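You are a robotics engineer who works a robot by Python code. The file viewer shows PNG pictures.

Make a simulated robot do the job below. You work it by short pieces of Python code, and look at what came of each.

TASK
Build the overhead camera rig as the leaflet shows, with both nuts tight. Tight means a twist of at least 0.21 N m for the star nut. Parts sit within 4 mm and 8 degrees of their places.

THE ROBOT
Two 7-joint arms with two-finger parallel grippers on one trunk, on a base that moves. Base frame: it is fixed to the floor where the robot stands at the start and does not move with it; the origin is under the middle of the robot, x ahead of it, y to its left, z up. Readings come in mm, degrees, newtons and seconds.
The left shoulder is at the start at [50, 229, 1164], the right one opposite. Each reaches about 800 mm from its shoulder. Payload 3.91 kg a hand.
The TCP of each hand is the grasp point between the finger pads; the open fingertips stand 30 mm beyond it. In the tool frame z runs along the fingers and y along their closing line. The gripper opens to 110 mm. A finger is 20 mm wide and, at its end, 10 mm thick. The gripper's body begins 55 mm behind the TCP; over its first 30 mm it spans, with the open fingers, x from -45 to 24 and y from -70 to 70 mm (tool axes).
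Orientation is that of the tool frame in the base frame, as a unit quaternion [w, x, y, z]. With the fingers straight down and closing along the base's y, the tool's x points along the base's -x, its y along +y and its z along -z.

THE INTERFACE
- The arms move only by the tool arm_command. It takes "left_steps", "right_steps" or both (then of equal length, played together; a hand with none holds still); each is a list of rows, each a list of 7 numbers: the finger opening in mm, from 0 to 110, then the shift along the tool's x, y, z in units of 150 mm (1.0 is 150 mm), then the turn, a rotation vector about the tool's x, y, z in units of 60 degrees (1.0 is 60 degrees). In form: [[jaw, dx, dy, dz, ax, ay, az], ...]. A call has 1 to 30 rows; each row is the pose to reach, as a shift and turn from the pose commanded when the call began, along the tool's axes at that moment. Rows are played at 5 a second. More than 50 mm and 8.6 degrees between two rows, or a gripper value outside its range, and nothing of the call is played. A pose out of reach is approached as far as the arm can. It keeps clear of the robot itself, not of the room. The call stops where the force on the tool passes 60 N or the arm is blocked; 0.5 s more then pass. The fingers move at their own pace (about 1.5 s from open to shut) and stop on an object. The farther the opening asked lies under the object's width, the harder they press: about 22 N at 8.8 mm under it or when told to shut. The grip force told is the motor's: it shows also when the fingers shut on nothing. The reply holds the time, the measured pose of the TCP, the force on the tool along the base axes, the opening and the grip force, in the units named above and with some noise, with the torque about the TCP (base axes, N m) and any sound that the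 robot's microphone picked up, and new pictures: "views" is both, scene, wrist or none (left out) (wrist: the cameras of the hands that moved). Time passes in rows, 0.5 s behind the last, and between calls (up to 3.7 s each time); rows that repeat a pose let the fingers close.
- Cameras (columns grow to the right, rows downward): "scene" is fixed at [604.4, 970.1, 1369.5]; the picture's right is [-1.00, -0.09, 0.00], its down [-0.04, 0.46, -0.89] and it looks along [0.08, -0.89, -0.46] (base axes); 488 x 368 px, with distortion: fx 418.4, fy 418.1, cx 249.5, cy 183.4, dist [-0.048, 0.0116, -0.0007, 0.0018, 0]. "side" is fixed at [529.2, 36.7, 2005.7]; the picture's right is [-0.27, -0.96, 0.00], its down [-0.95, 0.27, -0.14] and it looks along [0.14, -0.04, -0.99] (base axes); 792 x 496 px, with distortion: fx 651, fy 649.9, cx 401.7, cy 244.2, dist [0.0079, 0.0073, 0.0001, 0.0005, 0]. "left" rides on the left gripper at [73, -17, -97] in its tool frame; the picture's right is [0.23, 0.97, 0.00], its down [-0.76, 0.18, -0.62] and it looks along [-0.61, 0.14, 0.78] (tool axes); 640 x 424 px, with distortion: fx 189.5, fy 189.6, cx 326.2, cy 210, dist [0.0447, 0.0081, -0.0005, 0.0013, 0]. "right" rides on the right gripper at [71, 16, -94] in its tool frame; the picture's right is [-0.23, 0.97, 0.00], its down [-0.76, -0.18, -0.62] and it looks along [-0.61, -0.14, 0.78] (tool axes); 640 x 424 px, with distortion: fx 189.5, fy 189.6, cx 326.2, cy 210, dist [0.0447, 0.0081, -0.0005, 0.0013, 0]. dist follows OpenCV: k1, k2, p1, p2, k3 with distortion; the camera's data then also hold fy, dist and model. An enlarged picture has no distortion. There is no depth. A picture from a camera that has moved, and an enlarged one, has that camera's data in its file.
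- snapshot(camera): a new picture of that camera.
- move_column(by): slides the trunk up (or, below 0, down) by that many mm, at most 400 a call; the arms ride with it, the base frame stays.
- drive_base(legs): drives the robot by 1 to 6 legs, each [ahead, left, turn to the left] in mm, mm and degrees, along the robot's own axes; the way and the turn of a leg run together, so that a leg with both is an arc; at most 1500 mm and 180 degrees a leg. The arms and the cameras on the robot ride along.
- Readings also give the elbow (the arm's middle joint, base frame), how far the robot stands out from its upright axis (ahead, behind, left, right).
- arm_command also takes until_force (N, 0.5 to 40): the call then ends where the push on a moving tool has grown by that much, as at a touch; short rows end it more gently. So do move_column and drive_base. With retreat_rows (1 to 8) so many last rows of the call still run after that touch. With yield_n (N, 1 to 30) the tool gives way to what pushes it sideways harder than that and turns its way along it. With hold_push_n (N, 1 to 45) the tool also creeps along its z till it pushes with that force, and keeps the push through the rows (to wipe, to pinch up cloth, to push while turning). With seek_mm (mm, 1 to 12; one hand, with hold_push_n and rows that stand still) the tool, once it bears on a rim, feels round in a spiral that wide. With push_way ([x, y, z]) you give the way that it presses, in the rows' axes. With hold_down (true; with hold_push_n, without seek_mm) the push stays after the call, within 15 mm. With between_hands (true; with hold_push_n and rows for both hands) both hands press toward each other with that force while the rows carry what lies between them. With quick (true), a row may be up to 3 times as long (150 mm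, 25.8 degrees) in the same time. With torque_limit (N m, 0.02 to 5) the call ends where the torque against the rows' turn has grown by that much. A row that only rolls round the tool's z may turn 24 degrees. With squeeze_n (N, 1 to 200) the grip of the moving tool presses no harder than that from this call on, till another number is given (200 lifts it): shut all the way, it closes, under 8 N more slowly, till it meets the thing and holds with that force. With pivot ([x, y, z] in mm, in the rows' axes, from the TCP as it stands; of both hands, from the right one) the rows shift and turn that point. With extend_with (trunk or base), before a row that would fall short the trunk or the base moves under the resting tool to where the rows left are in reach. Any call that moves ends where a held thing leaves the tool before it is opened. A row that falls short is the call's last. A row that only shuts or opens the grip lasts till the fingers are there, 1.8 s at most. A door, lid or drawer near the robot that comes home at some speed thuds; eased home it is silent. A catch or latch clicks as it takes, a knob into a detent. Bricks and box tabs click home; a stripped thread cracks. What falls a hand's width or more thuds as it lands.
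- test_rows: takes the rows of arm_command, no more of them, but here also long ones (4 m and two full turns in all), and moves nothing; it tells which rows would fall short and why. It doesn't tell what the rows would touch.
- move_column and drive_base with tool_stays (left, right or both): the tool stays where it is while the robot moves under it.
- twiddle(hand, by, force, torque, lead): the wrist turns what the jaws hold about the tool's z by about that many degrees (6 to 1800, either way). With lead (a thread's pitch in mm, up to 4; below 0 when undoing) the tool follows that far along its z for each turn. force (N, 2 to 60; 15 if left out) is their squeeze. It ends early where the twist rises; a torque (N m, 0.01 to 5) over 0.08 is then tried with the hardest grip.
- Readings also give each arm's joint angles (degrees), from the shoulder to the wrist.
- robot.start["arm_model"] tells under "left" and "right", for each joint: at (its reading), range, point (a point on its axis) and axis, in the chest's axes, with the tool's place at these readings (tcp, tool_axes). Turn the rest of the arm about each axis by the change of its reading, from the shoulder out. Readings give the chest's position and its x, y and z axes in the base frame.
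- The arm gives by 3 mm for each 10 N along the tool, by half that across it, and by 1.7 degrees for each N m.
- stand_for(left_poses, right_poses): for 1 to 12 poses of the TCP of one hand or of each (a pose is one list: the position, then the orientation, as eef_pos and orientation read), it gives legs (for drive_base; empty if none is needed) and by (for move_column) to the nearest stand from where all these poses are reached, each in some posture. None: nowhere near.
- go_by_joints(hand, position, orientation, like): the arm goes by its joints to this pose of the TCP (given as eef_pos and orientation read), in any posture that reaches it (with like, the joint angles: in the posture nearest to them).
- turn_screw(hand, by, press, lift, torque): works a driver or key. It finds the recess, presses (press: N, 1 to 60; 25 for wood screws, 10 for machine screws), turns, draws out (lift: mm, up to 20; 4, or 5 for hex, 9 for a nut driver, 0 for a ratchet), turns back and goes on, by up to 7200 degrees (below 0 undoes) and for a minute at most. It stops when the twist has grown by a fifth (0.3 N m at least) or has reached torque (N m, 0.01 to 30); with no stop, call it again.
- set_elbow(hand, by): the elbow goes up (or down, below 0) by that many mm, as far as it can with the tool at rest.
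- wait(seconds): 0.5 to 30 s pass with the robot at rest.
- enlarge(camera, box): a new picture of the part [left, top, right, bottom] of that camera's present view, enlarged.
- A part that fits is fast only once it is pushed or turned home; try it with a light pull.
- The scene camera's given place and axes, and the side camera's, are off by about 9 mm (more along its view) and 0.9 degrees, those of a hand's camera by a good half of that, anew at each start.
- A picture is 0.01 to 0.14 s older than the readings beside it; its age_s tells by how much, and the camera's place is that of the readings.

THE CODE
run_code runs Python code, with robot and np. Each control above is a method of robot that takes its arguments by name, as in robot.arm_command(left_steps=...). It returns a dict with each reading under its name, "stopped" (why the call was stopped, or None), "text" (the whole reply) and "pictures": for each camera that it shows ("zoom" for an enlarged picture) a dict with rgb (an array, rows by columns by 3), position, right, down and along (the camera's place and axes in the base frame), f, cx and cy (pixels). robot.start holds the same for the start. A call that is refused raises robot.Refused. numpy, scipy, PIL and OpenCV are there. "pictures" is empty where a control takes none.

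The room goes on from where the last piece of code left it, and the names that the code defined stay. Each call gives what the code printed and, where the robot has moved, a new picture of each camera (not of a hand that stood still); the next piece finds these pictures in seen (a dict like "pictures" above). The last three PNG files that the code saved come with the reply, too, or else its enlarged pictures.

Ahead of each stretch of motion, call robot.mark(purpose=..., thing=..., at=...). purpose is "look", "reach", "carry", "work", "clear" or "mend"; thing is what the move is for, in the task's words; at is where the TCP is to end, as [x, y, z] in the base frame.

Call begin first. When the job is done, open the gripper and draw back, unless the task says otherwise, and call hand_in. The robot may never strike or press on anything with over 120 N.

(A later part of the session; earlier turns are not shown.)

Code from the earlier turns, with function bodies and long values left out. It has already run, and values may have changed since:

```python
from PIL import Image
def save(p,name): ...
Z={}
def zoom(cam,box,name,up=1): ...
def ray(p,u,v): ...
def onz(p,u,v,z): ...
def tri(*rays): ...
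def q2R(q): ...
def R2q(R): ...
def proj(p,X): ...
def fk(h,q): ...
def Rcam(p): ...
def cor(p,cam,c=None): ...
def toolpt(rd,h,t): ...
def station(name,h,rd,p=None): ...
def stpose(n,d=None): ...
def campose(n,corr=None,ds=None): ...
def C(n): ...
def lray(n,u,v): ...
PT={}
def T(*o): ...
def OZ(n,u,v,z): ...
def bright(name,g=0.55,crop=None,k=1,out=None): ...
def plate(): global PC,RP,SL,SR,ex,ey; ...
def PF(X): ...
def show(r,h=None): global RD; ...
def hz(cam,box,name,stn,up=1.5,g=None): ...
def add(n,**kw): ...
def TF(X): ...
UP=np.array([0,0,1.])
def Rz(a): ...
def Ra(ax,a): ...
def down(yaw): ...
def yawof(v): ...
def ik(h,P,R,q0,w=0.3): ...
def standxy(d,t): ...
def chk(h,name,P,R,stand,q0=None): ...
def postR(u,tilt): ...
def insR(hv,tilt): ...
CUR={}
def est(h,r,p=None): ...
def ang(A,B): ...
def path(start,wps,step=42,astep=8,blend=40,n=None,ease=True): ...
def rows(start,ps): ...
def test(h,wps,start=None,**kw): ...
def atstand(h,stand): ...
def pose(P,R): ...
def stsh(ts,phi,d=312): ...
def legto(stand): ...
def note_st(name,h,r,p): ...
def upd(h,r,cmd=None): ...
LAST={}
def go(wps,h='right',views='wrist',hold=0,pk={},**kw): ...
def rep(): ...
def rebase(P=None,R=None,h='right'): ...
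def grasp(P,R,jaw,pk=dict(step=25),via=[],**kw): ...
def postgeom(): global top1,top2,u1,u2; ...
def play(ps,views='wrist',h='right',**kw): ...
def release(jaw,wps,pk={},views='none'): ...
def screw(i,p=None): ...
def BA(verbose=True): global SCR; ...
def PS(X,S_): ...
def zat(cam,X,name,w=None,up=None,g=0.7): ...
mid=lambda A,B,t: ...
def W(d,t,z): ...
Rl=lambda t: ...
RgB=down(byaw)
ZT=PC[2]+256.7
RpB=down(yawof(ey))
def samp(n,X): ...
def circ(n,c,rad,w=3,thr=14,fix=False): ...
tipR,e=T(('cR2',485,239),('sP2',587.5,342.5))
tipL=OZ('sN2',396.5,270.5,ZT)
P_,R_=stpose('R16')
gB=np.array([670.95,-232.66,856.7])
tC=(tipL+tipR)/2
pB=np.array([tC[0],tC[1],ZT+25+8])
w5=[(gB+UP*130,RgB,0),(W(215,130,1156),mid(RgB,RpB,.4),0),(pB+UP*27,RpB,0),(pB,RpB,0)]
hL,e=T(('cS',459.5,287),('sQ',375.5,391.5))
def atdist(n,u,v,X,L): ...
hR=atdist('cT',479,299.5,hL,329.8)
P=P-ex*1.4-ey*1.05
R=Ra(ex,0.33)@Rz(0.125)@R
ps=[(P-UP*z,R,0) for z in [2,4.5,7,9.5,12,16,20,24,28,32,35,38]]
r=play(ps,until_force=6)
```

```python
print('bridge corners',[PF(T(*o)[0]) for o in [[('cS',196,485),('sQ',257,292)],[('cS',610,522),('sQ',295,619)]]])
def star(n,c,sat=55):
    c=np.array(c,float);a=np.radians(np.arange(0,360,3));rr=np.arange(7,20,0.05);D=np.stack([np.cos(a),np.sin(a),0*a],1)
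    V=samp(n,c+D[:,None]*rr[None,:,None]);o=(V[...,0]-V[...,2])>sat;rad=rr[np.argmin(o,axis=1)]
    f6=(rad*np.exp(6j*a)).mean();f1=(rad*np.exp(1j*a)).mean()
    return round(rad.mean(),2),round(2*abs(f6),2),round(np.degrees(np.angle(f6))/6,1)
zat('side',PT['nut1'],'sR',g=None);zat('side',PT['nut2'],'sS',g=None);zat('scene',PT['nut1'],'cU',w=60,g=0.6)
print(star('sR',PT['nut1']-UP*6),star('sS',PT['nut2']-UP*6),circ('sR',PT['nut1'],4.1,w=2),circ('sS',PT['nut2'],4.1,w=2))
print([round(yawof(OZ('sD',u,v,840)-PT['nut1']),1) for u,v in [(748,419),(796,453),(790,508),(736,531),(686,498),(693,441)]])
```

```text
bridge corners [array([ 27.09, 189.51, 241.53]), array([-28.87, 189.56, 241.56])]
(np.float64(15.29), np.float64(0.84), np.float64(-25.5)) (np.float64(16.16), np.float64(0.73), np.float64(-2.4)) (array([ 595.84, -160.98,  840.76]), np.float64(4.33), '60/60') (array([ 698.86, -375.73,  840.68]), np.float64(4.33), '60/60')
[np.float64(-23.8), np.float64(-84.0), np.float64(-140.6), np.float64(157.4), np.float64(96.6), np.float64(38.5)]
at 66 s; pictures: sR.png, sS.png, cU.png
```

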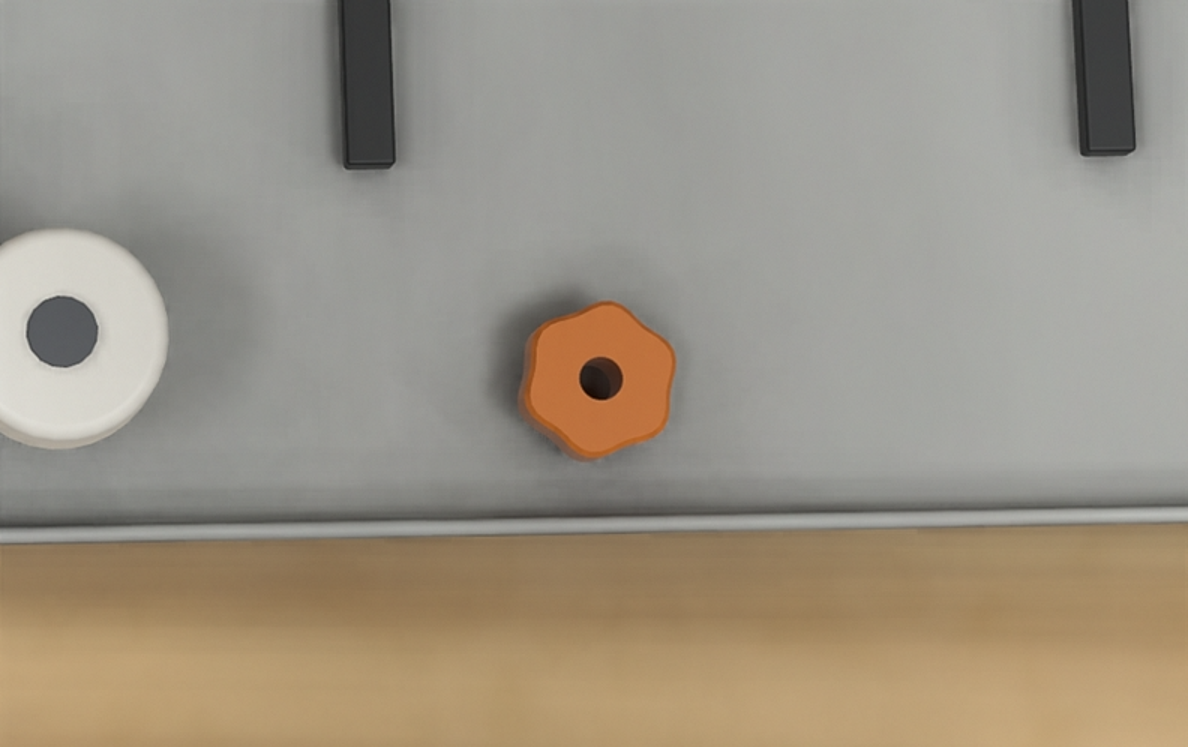

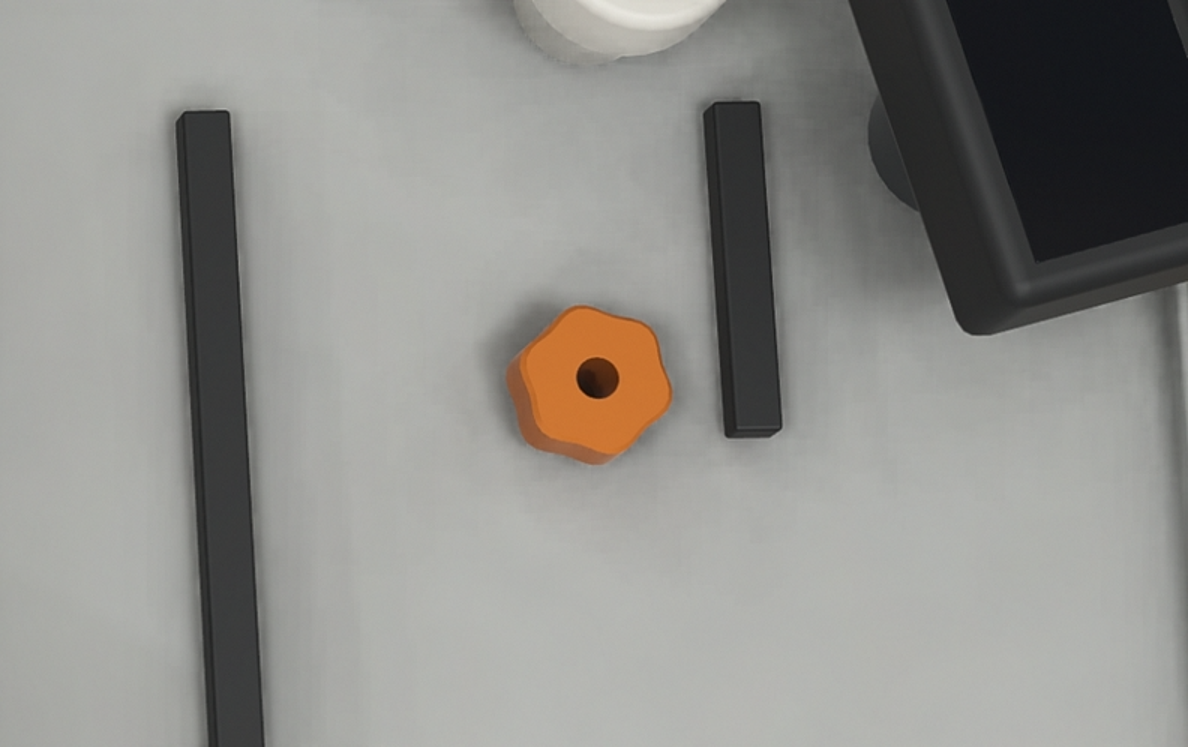

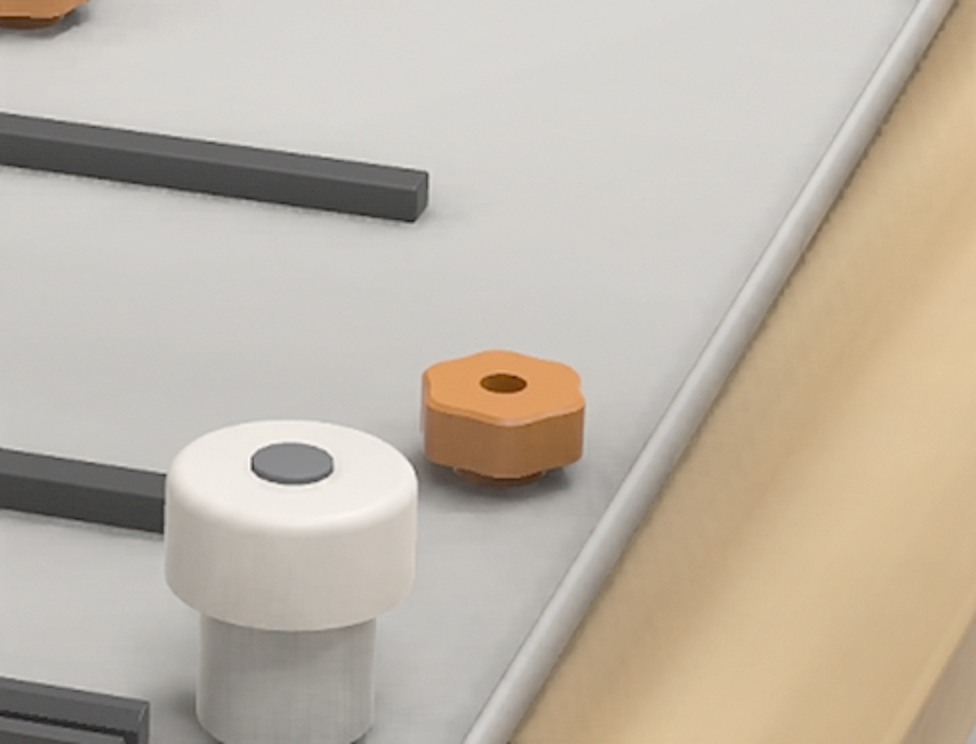

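```python
ZB=PC[2]+241.55;ZF=823.7
N1=np.array([595.86,-161.0,840.75]);gN=N1+UP*16.5;RgN=down(156.7)
P,R,_=CUR['right'];Pb=P+UP*55
w6=[(W(170,240,1130),down(125),46),(gN+UP*90,RgN,46),(gN+UP*35,RgN,46)]
pN=np.array([tipL[0],tipL[1],ZT+33.5+7]);RpN=down(275)
w7=[(gN+UP*110,RgN,0),(W(160,220,1150),down(205),0),(pN+UP*28,RpN,0),(pN,RpN,0)]
test('right',[(Pb,R,76)]+w6+[(gN,RgN,46)]+w7+[(pN-UP*25,RpN,0)],blend=60)
robot.mark(purpose='clear',thing='bridge',at=Pb.tolist())
r=release(74,[(Pb,R,74)])
if r['stopped'] is None:
    robot.mark(purpose='reach',thing='star nut',at=gN.tolist())
    r=go(w6,pk=dict(step=44,blend=70))
    zat('side',tipL,'sT');zat('side',tipR,'sU');zat('scene',tipL,'cV');zat('scene',tipR,'cW');hz('right',[270,110,400,220],'rN',LAST['right'])
    print(circ('rN',N1,4.33,w=3.5),stpose(LAST['right'])[0])
    def mont(items,out,k=2,hw=110):
        ims=[]
        for n,X in items:
            u,v=proj(C(n),X)[0];b=(int(u)-hw,int(v)-hw,int(u)+hw,int(v)+hw);ims.append(np.asarray(Image.open(n+'.png').convert('RGB').crop(b).resize((2*hw*k,2*hw*k),Image.BICUBIC)));MT[(out,len(ims)-1)]=(n,b,k,hw)
        Image.fromarray(np.hstack(ims) if len(ims)<4 else np.vstack([np.hstack(ims[:2]),np.hstack(ims[2:])])).save(out+'.png')
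    MT={};mont([('sT',tipL),('sU',tipR),('cV',tipL),('cW',tipR)],'m1')
```

```text
test right right hand would fall short: row 27, 28, 29, 30 (row 27: joint 3, 7 at its end (1 is at the shoulder); short by 24.0 mm and 157.0 degrees; another posture of the arm reaches the last pose; with extend_with the robot looks for a place from which the rows are in reach)
3 rows; stopped: None
time_s: 67.0 | right_eef_pos: [894.7, 277.1, 1144.8] | right_orientation: [0.002, -0.676, 0.737, -0.002] | right_ft_force: [0.4, -0.5, 0.0] | right_wrist_torque: [0.0, -0.01, 0.0] | right_finger_gap: 73.7 | right_finger_force: 0.0 | right_joint angles: [87.4, 42.7, -72.9, 83.1, -94.2, 104.8, 160.1] | right_elbow: [754.9, 21.8, 1258.0] | right joints allow a turn about the tool's z of: [10.0, -330.0] | trunk travel left (down, up): [-484.0, 19.0] | robot x, y, heading: [307.6, 279.7, 25.7] | stands out: [588.0, 295.0, 602.0, 495.0] | chest position: [308.7, 278.1, 1265.9]
  vs cmd [-1.43 -1.15 -1.77] 0.11
17 rows; stopped: None
time_s: 70.8 | right_eef_pos: [596.4, -161.3, 889.7] | right_orientation: [-0.002, 0.98, -0.199, -0.003] | right_ft_force: [-0.2, -0.1, 0.6] | right_wrist_torque: [-0.02, -0.02, 0.01] | right_finger_gap: 45.8 | right_finger_force: 0.1 | right_joint angles: [78.0, 130.6, -127.1, 118.2, -107.3, 46.3, 40.6] | right_elbow: [387.6, -211.1, 1293.0] | right joints allow a turn about the tool's z of: [140.0, -290.0] | trunk travel left (down, up): [-484.0, 19.0] | robot x, y, heading: [307.6, 279.7, 25.7] | stands out: [348.0, 295.0, 602.0, 614.0] | chest position: [308.5, 278.1, 1266.3]
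R20 read [ 596.4 -161.3  889.7] cam [ 597.32 -161.1   892.11] fk [ 596.33 -162.13  891.03] dang 0.23
  vs cmd [ 1.   -0.2  -1.35] 0.46
(array([ 599.13, -161.74,  840.75]), np.float64(0.36), '7/7') [ 596.86 -161.2   890.9 ]
at 71 s; pictures: scene, right, side, cW.png, rN.png, m1.png
```

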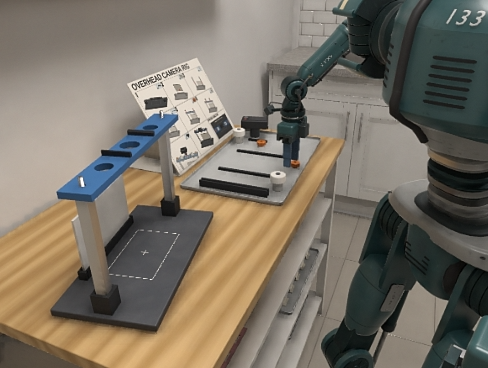

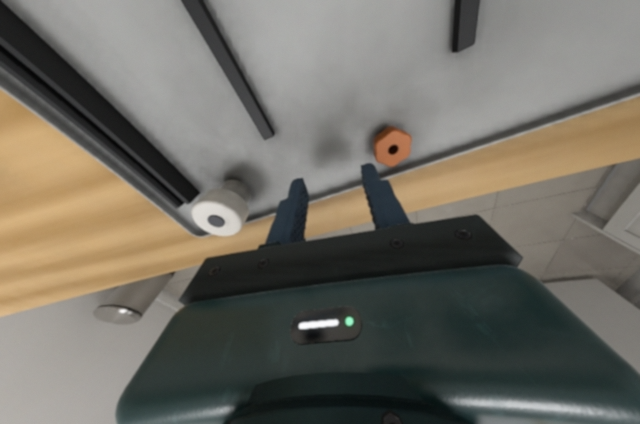

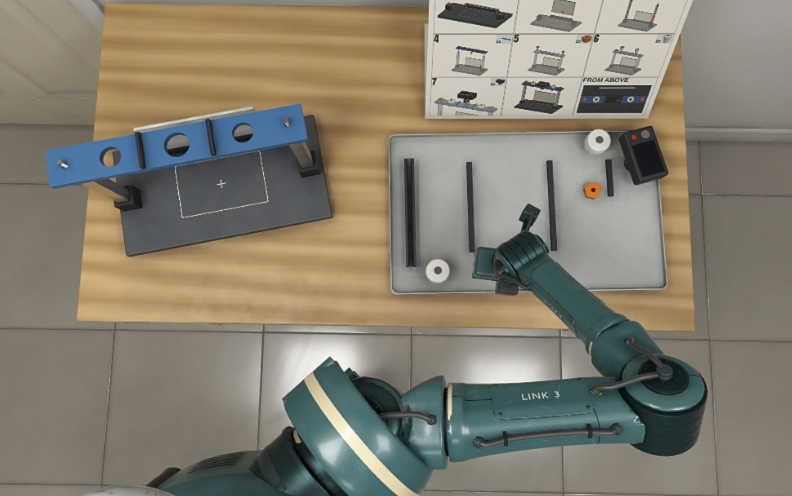

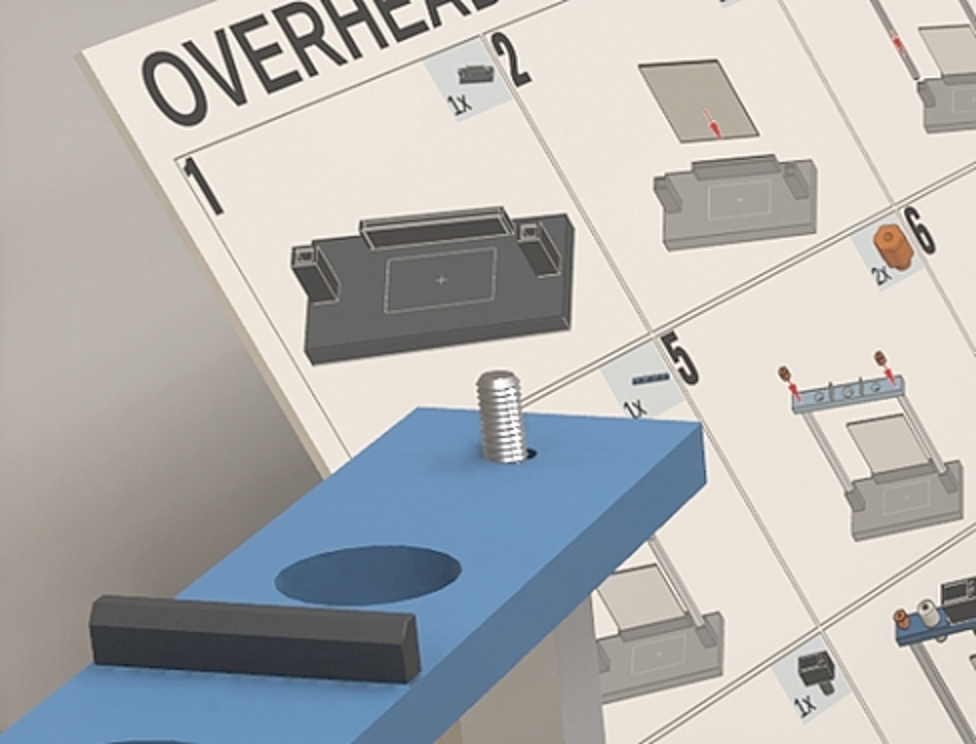

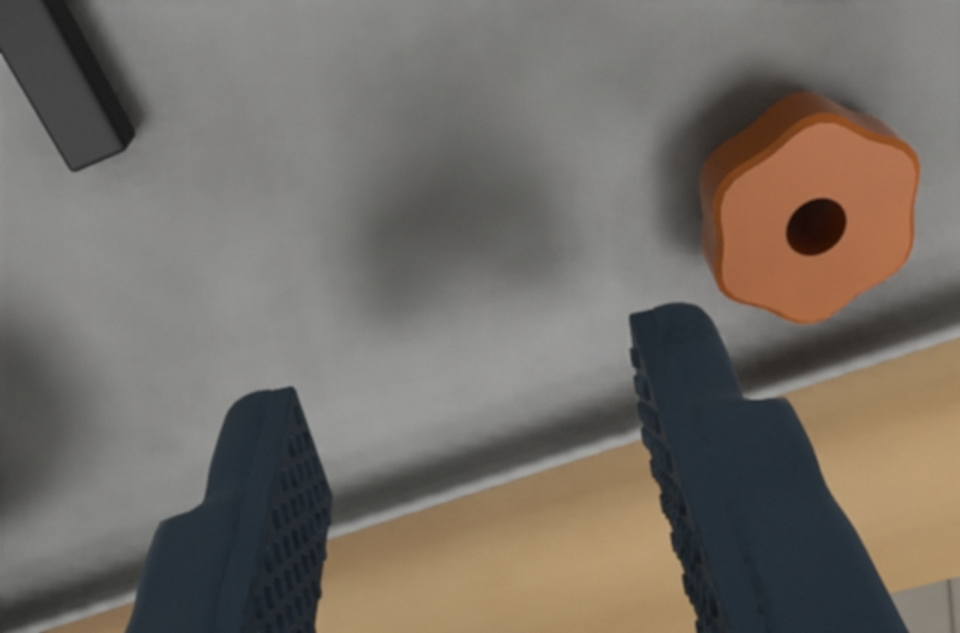

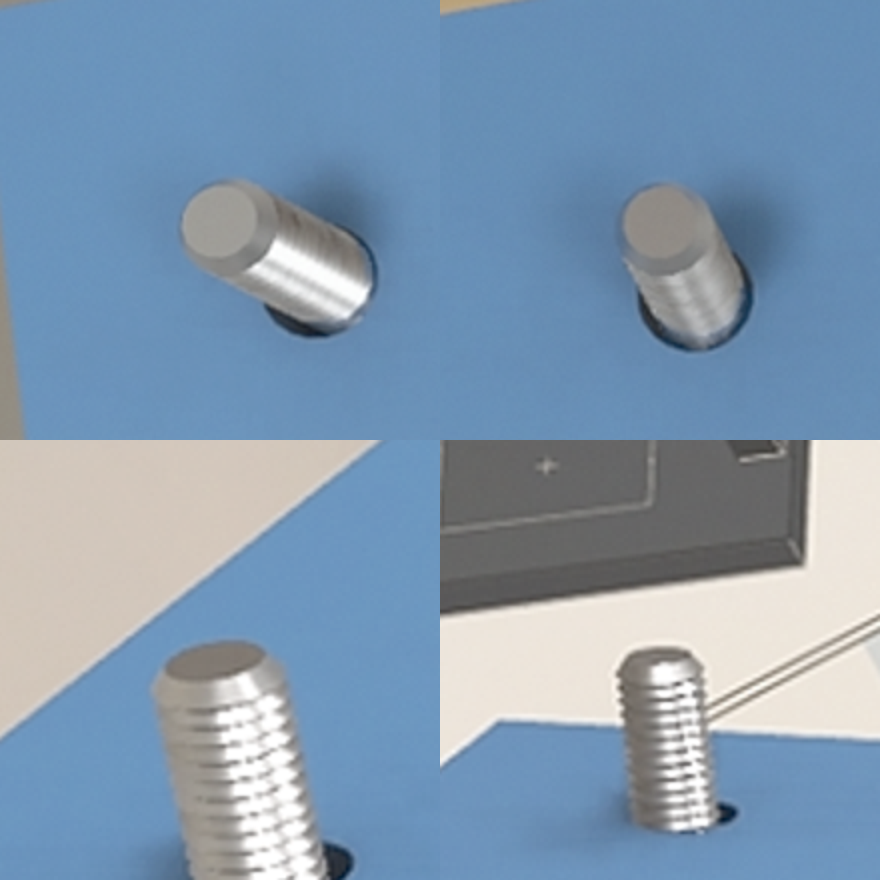

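```python
n0=OZ('rN',816,226,840.75);print(n0,circ('rN',n0,4.33,w=2.5))
zat('scene',n0,'cU2',w=70,g=0.7);print(proj(C('cU2'),n0))
print([round(yawof(OZ('rN',u,v,840)-n0)%60,1) for u,v in [(822,113),(916,160),(910,254),(810,323),(722,290),(718,192)]])
zoom('side',[380,115,690,305],'sV',1.25)
print('lamp1',circ('sV',PT['lamp1'],6.9,w=3),PT['lamp1'],'lamp2',circ('sV',PT['lamp2'],6.9,w=3),PT['lamp2'],'nut2',circ('sV',PT['nut2'],4.33,w=2.5),PT['nut2'])
def mp(out,i,u,v):
    n,b,k,hw=MT[(out,i)];s=2*hw*k;u%=s;v%=s;return (n,b[0]+(u+.5)/k-.5,b[1]+(v+.5)/k-.5)
tL,e=T(mp('m1',0,220,220),mp('m1',2,214,660));tR,e2=T(mp('m1',1,662,221),mp('m1',3,658,655));print(PS(tL,tipL),e,PS(tR,tipR),e2)
```

```text
[ 582.39 -212.9   840.75] (array([ 582.29, -212.79,  840.75]), np.float64(4.25), '60/60')
[[493.94 375.22]]
[np.float64(32.2), np.float64(30.6), np.float64(37.1), np.float64(33.3), np.float64(34.5), np.float64(36.3)]
lamp1 (array([631.57, -57.44, 872.49]), np.float64(7.01), '51/60') [631.37 -57.67 872.49] lamp2 (array([ 779.78, -404.29,  872.56]), np.float64(7.14), '52/60') [ 779.65 -404.6   872.56] nut2 (array([ 698.98, -375.45,  840.68]), np.float64(4.62), '50/60') [ 698.89 -375.84  840.68]
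[0.26 0.09 0.07] [0.2, 0.2] [ 0.05 -0.06  0.5 ] [0.2, 0.2]
at 71 s; pictures: cU2.png, sV.png
```

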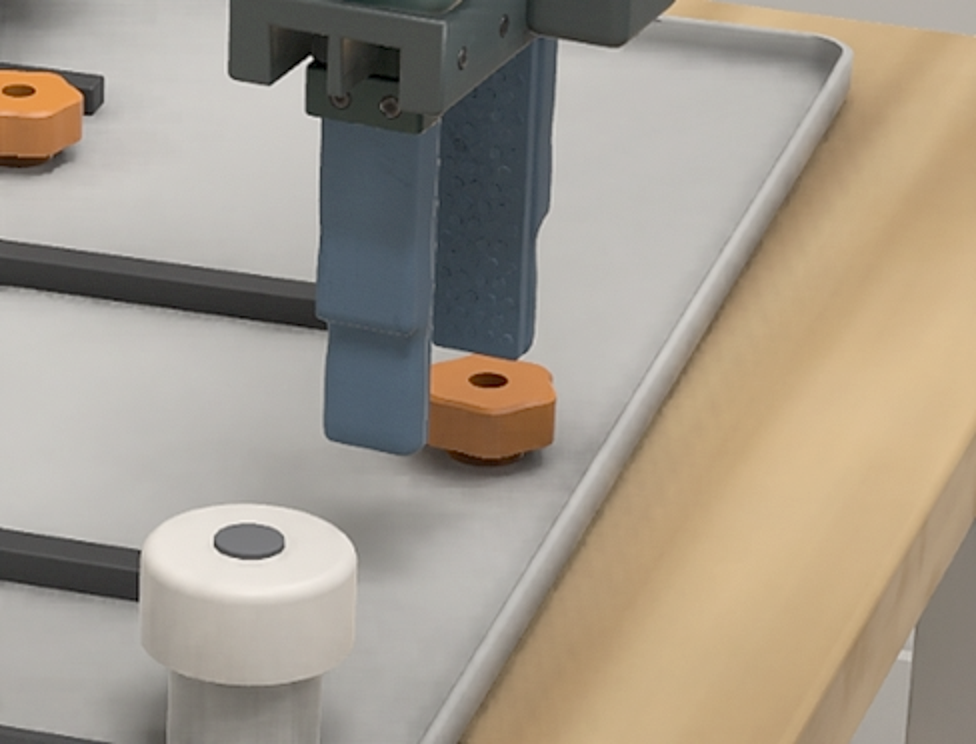

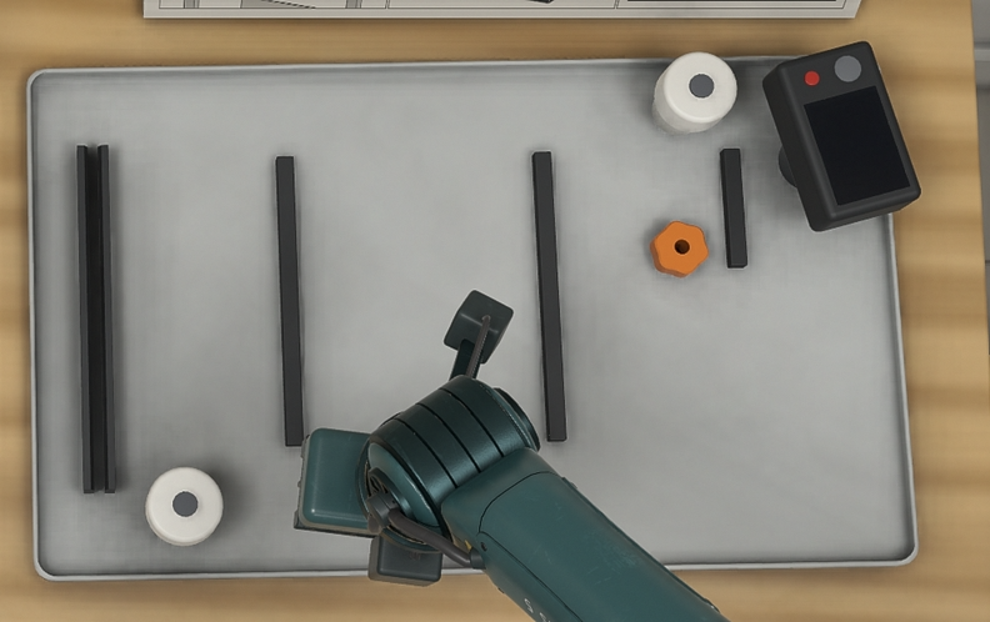

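```python
tipL=tL;tipR=tR
N1=circ('rN',n0,4.33,w=2.5)[0];print('scene',OZ('cU2',488,380,840.75),T(('cU2',488,380),('rN',816,226)))
P_,R_=stpose('R20');print('finger pred',proj(C('cU2'),P_+R_@[0,-32.4,29.7]),'obs (372,448)')
rebase(P_,R_);gN=N1+UP*16.5;RgN=down(154.5)
robot.mark(purpose='reach',thing='star nut',at=gN.tolist())
r=go([(gN+UP*22,RgN,46)],pk=dict(step=25))
hz('right',[280,130,386,200],'rO',LAST['right']);P_,R_=stpose(LAST['right']);c=circ('rO',N1,4.33,w=3.5);print(c,R_.T@(c[0]-P_))
zat('scene',N1+UP*25,'cU3',w=70,g=0.7);print('finger pred',proj(C('cU3'),P_+R_@[0,-32.4,29.7]))
```

```text
scene [ 583.68 -210.2   840.75] (array([ 582.93, -212.77,  840.05]), [0.8, 0.8])
finger pred [[367.35 440.04]] obs (372,448)
4 rows; stopped: None
time_s: 72.1 | right_eef_pos: [582.6, -213.1, 878.3] | right_orientation: [-0.003, 0.976, -0.219, 0.0] | right_ft_force: [-0.6, 0.1, 0.1] | right_wrist_torque: [0.03, 0.0, 0.03] | right_finger_gap: 45.8 | right_finger_force: 0.0 | right_joint angles: [79.0, 132.7, -129.2, 109.0, -99.2, 42.8, 28.4] | right_elbow: [376.8, -208.3, 1288.9] | right joints allow a turn about the tool's z of: [150.0, -200.0] | trunk travel left (down, up): [-484.0, 19.0] | robot x, y, heading: [307.7, 279.8, 25.7] | stands out: [348.0, 295.0, 602.0, 656.0] | chest position: [308.5, 279.8, 1264.3]
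R21 read [ 582.6 -213.1  878.3] cam [ 581.82 -213.52  879.61] fk [ 582.06 -211.34  878.02] dang 0.14
  vs cmd [-0.08 -0.52 -0.29] 0.39
(array([ 582.28, -212.69,  840.75]), np.float64(4.32), '60/60') [-0.2  -0.38 38.21]
finger pred [[431.73 502.5 ]]
at 72 s; pictures: scene, right, side, rO.png, cU3.png
```

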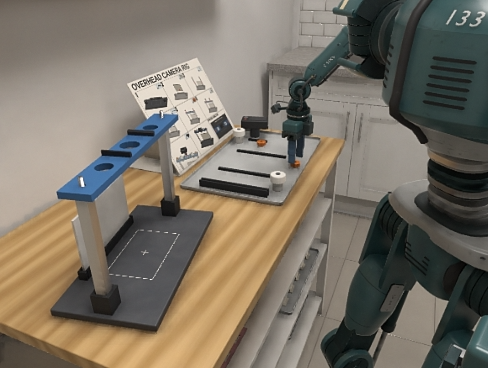

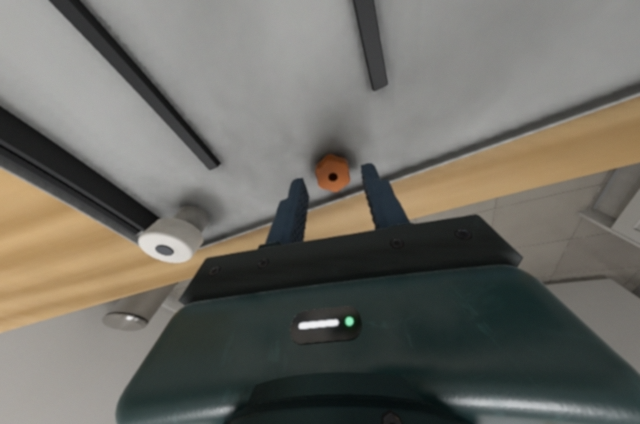

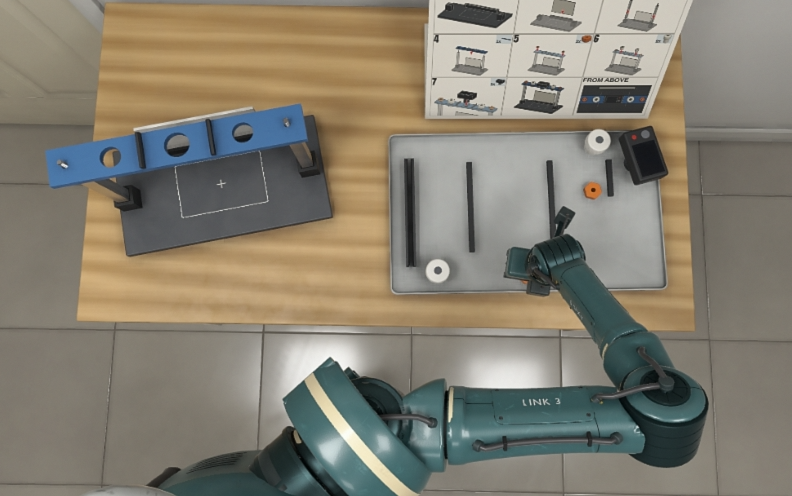

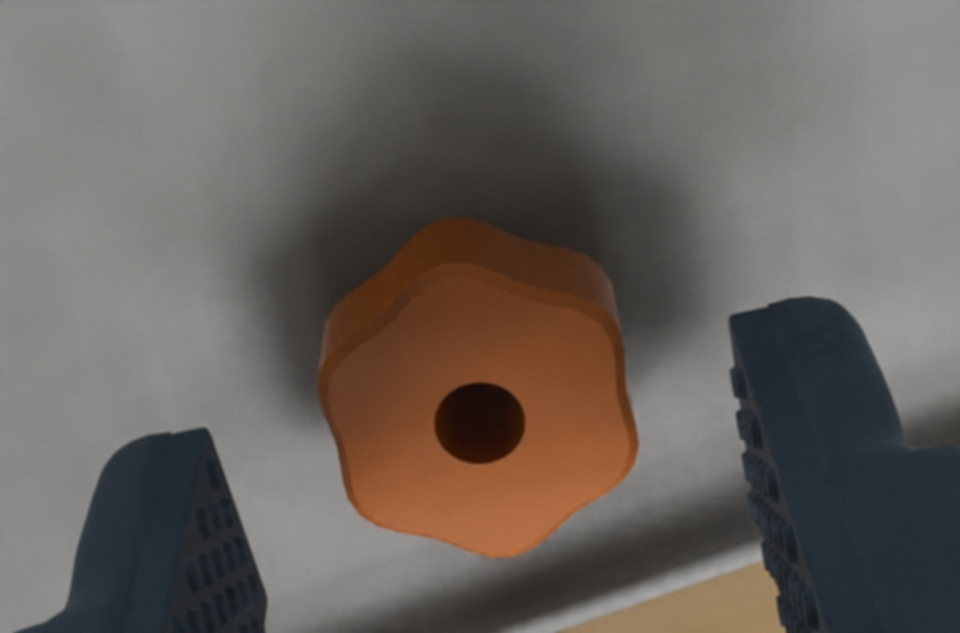

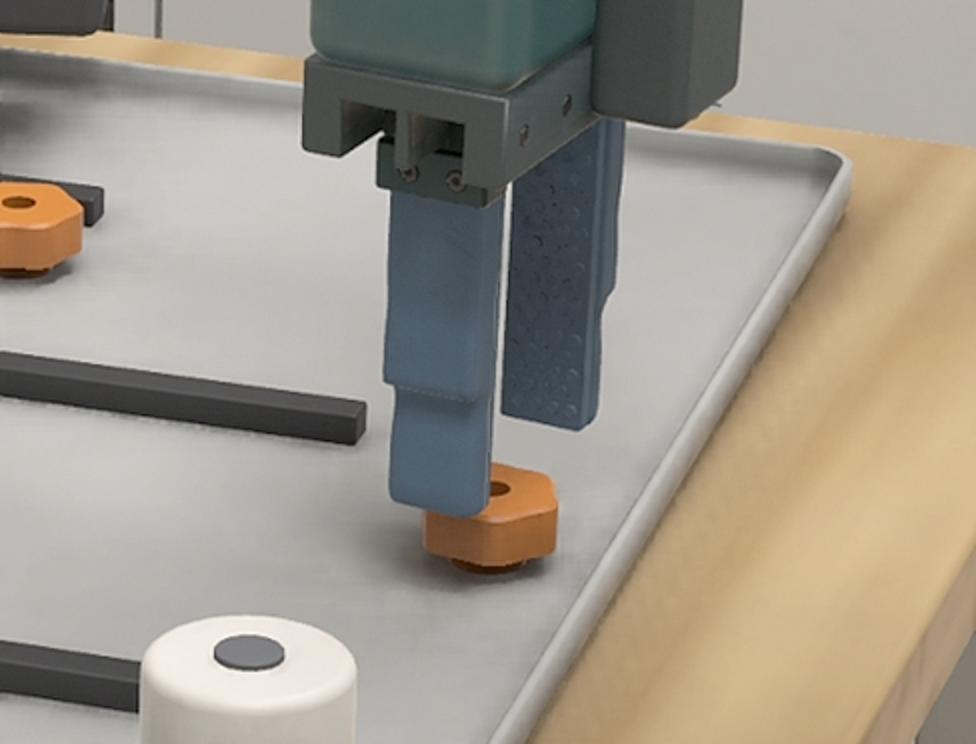

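```python
def tray_(n,u,v):
    o,d=ray(C(n),u,v);P,R=stpose(Z[n]['st']);return R.T@(o-P),R.T@d
for uv in [(208,429),(267,600),(729,317)]:
    o,d=tray_('rO',*uv);print(o,[ (o+d*(z-o[2])/d[2]) for z in (29,30,31)])
hz('right',[120,150,250,280],'rP',LAST['right']);hz('right',[280,150,386,235],'rQ',LAST['right'])
zat('side',N1+UP*40,'sW')
print(circ('rP',PT['lamp1'],6.9,w=3),PT['lamp1'])
```

```text
[  77.46   13.16 -108.83] [array([  9.63, -23.33,  29.  ]), array([  9.13, -23.6 ,  30.  ]), array([  8.64, -23.86,  31.  ])]
[  77.46   13.16 -108.83] [array([ -9.28, -23.4 ,  29.  ]), array([ -9.91, -23.66,  30.  ]), array([-10.54, -23.93,  31.  ])]
[  77.46   13.16 -108.83] [array([ 9.78, 23.42, 29.  ]), array([ 9.28, 23.49, 30.  ]), array([ 8.79, 23.57, 31.  ])]
(array([630.6 , -57.94, 872.49]), np.float64(7.99), '26/60') [631.37 -57.67 872.49]
at 72 s; pictures: rP.png, rQ.png, sW.png
```

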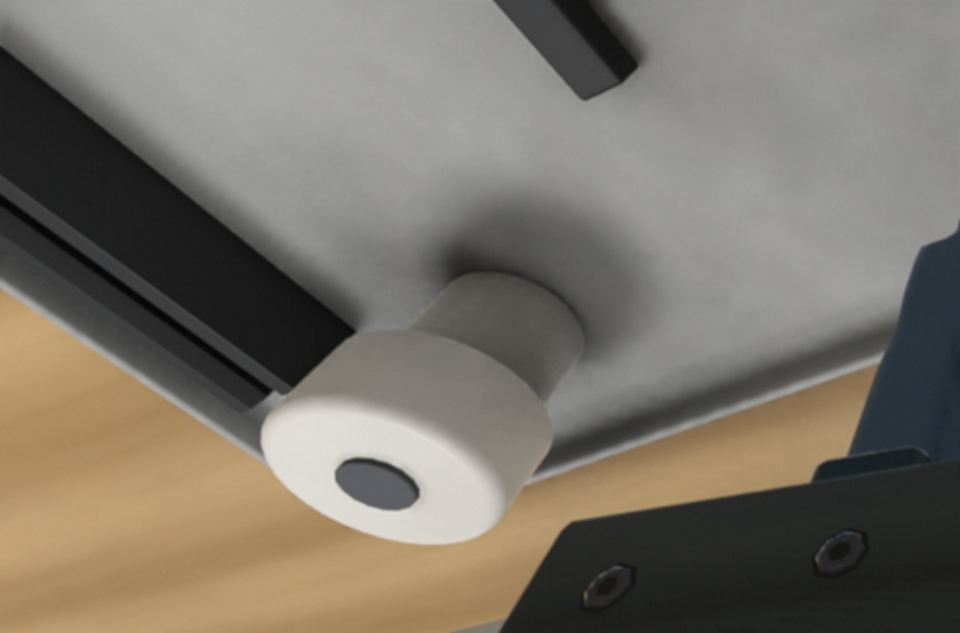

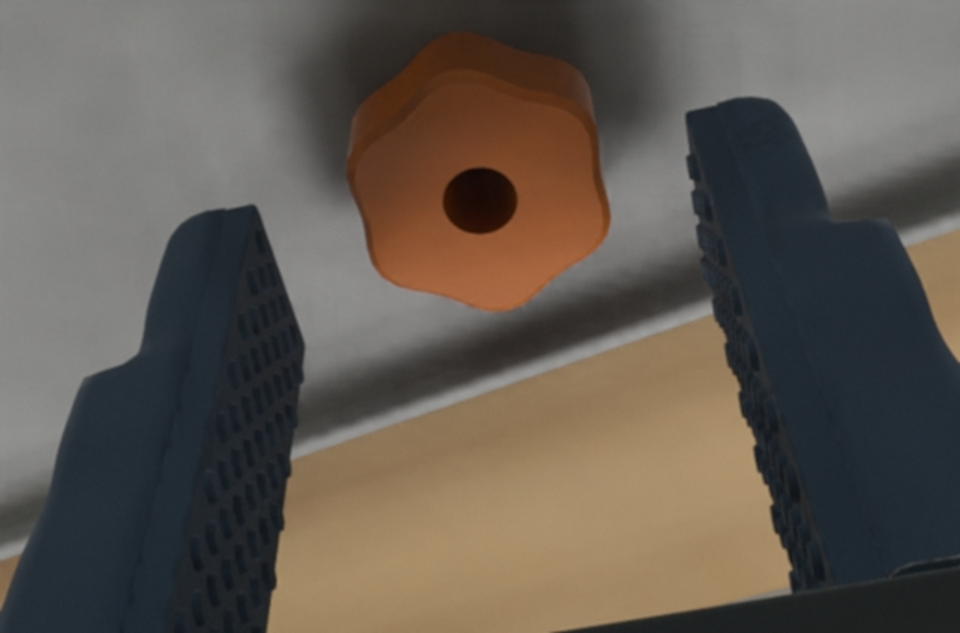

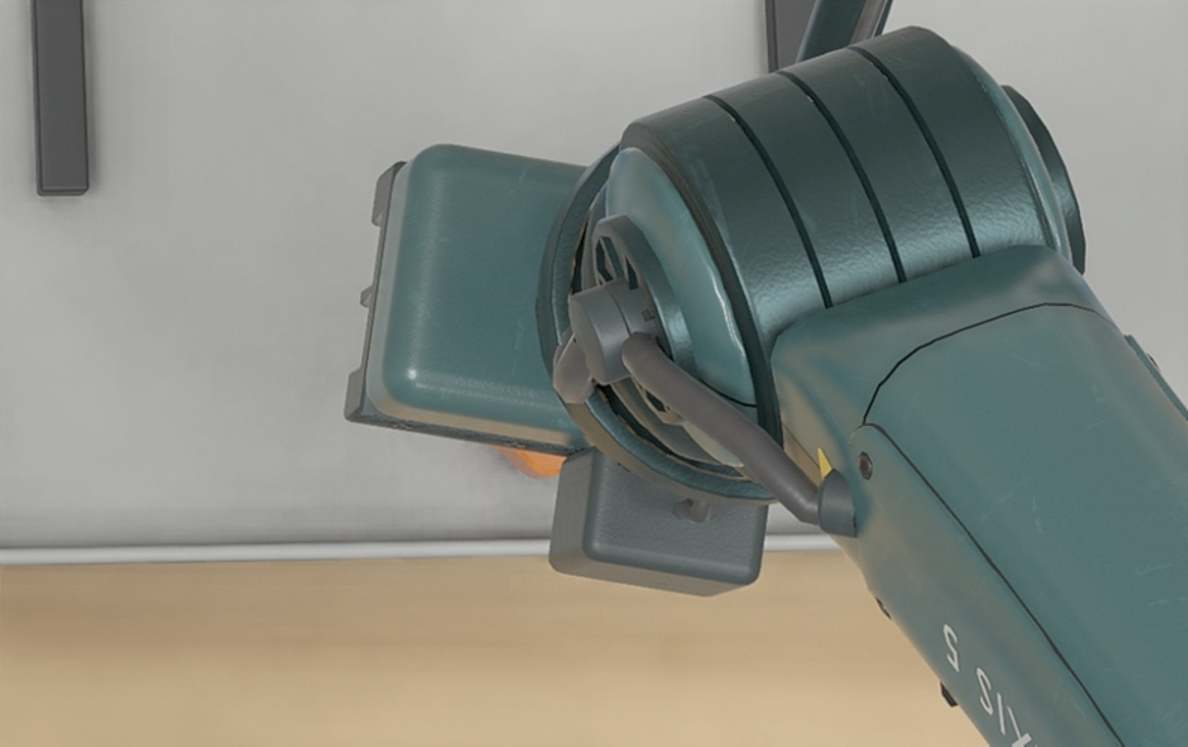

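```python
P,R,_=CUR['right'];gN=P+R@[0.9,-0.35,20.5]
robot.mark(purpose='reach',thing='star nut',at=gN.tolist())
r=grasp(gN,R,44,pk=dict(step=14))
hz('right',[280,150,386,235],'rR',LAST['right']);P_,R_=stpose(LAST['right']);c=circ('rR',N1,4.33,w=3.5);print(c,R_.T@(c[0]-P_))
zat('scene',N1+UP*25,'cU4',w=70,g=0.7)
pN=np.array([tipL[0],tipL[1],ZT+34+7]);RpN=down(275)
w7=[(gN+UP*100,R,0),(W(160,220,1150),down(205),0),(pN+UP*26,RpN,0),(pN,RpN,0)]
test('right',w7+[(pN-UP*25,RpN,0)],blend=70,step=44);print(len(path(CUR['right'],w7,blend=70,step=44)))
```

```text
3 rows; stopped: None
time_s: 73.5 | right_eef_pos: [582.2, -214.3, 855.7] | right_orientation: [-0.001, 0.975, -0.223, 0.001] | right_ft_force: [0.1, 0.1, -0.4] | right_wrist_torque: [0.0, -0.03, 0.0] | right_finger_gap: 26.9 | right_finger_force: 22.2 | right_joint angles: [81.2, 130.0, -133.8, 106.3, -100.7, 39.9, 30.3] | right_elbow: [388.5, -209.3, 1279.1] | right joints allow a turn about the tool's z of: [150.0, -200.0] | trunk travel left (down, up): [-484.0, 19.0] | robot x, y, heading: [307.7, 279.7, 25.7] | stands out: [348.0, 295.0, 602.0, 656.0] | chest position: [308.5, 279.7, 1264.3]
R22 read [ 582.2 -214.3  855.7] cam [ 580.73 -214.25  858.7 ] fk [ 582.51 -212.29  857.33] dang 0.12
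  vs cmd [-1.78 -1.41 -1.55] 0.32
(array([ 581.52, -214.2 ,  840.75]), np.float64(4.28), '60/60') [-0.02 -0.06 16.45]
test right every row is in reach
23
at 74 s; pictures: scene, right, side, rR.png, cU4.png
```

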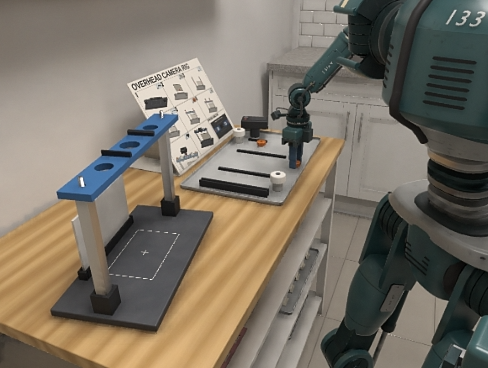

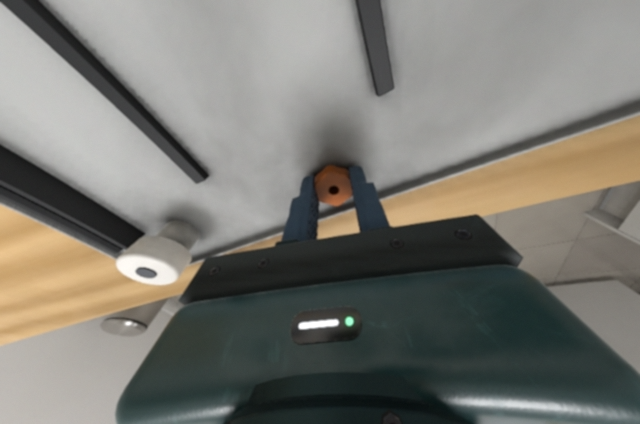

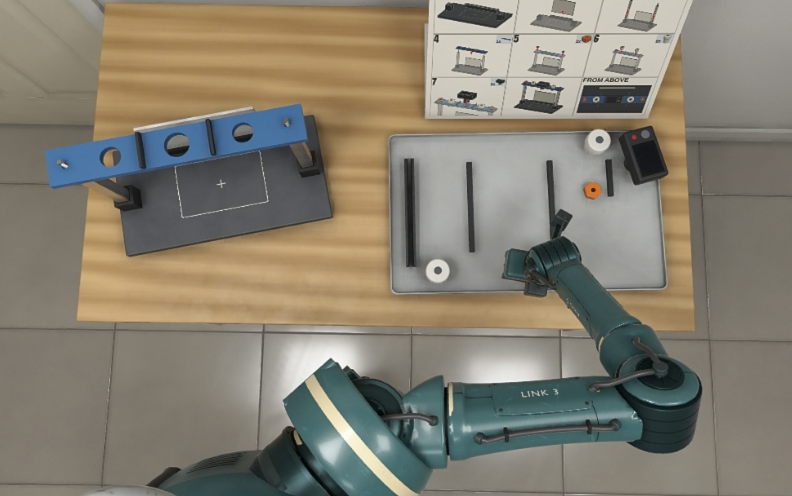

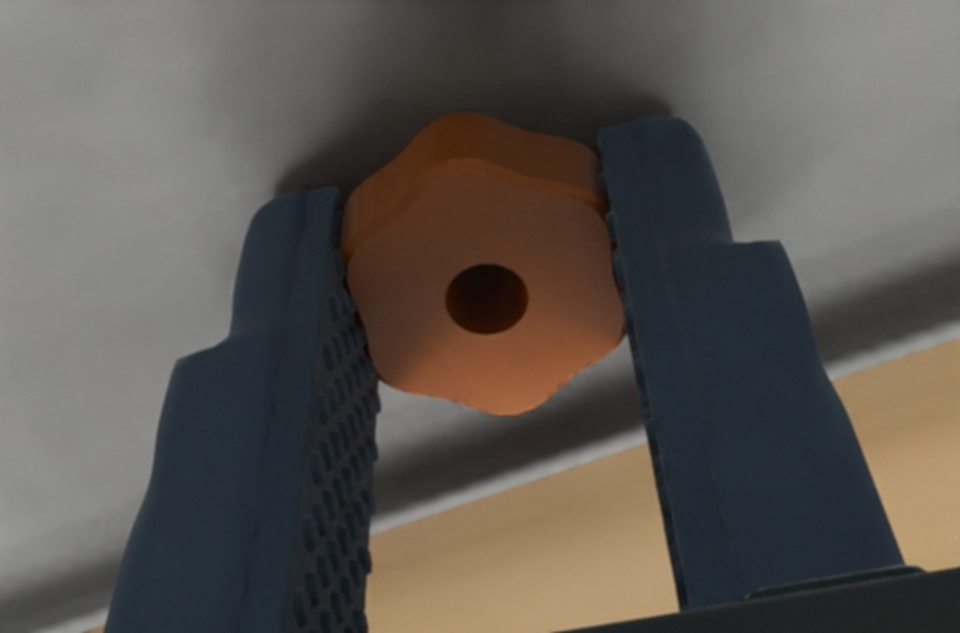

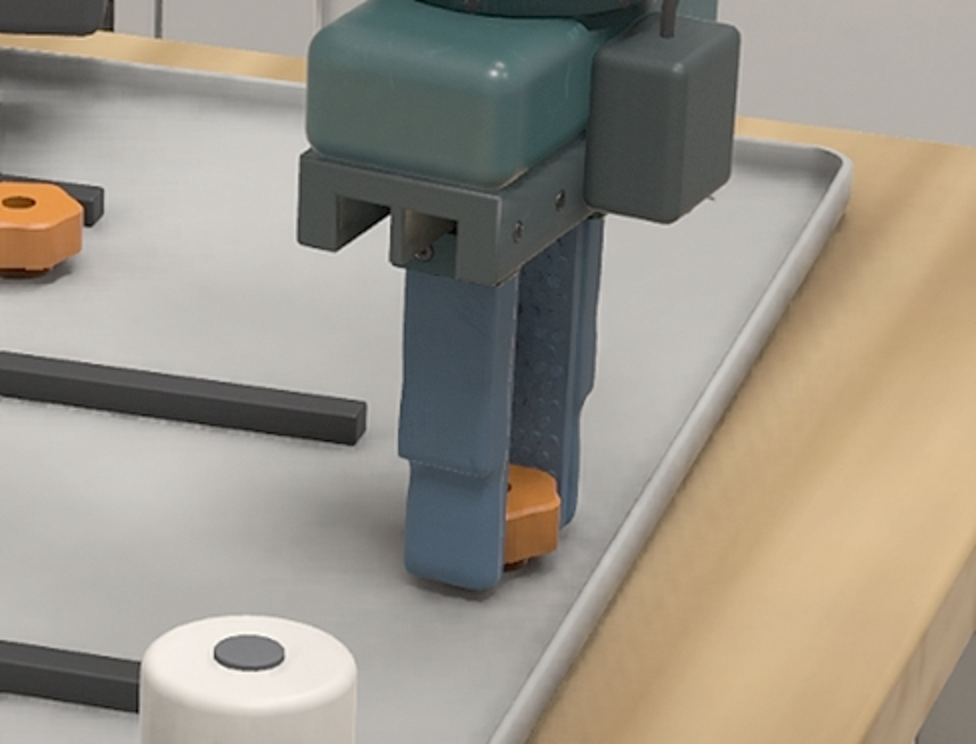

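```python
robot.mark(purpose='carry',thing='star nut',at=(pN-UP*10).tolist())
r=go(w7,pk=dict(blend=70,step=42))
hz('right',[230,100,430,235],'rS',LAST['right']);zat('scene',tipL+UP*15,'cX');zat('side',tipL+UP*15,'sX')
```

```text
24 rows; stopped: None
time_s: 78.8 | right_eef_pos: [908.6, 441.4, 1137.1] | right_orientation: [0.002, 0.677, 0.736, 0.001] | right_ft_force: [-0.1, 0.1, -1.1] | right_wrist_torque: [0.02, -0.01, -0.01] | right_finger_gap: 26.9 | right_finger_force: 22.1 | right_joint angles: [93.3, 11.2, -82.3, 46.5, -93.7, 98.2, -33.8] | right_elbow: [746.9, 190.5, 1284.2] | right joints allow a turn about the tool's z of: [200.0, -130.0] | trunk travel left (down, up): [-484.0, 19.0] | robot x, y, heading: [307.7, 279.7, 25.7] | stands out: [678.0, 295.0, 602.0, 336.0] | chest position: [308.4, 279.7, 1264.7]
R23 read [ 908.6  441.4 1137.1] cam [ 910.75  440.44 1139.14] fk [ 909.86  441.97 1137.07] dang 0.21
  vs cmd [-1.52 -1.27  2.57] 0.39
at 79 s; pictures: scene, right, side, rS.png, cX.png, sX.png
```

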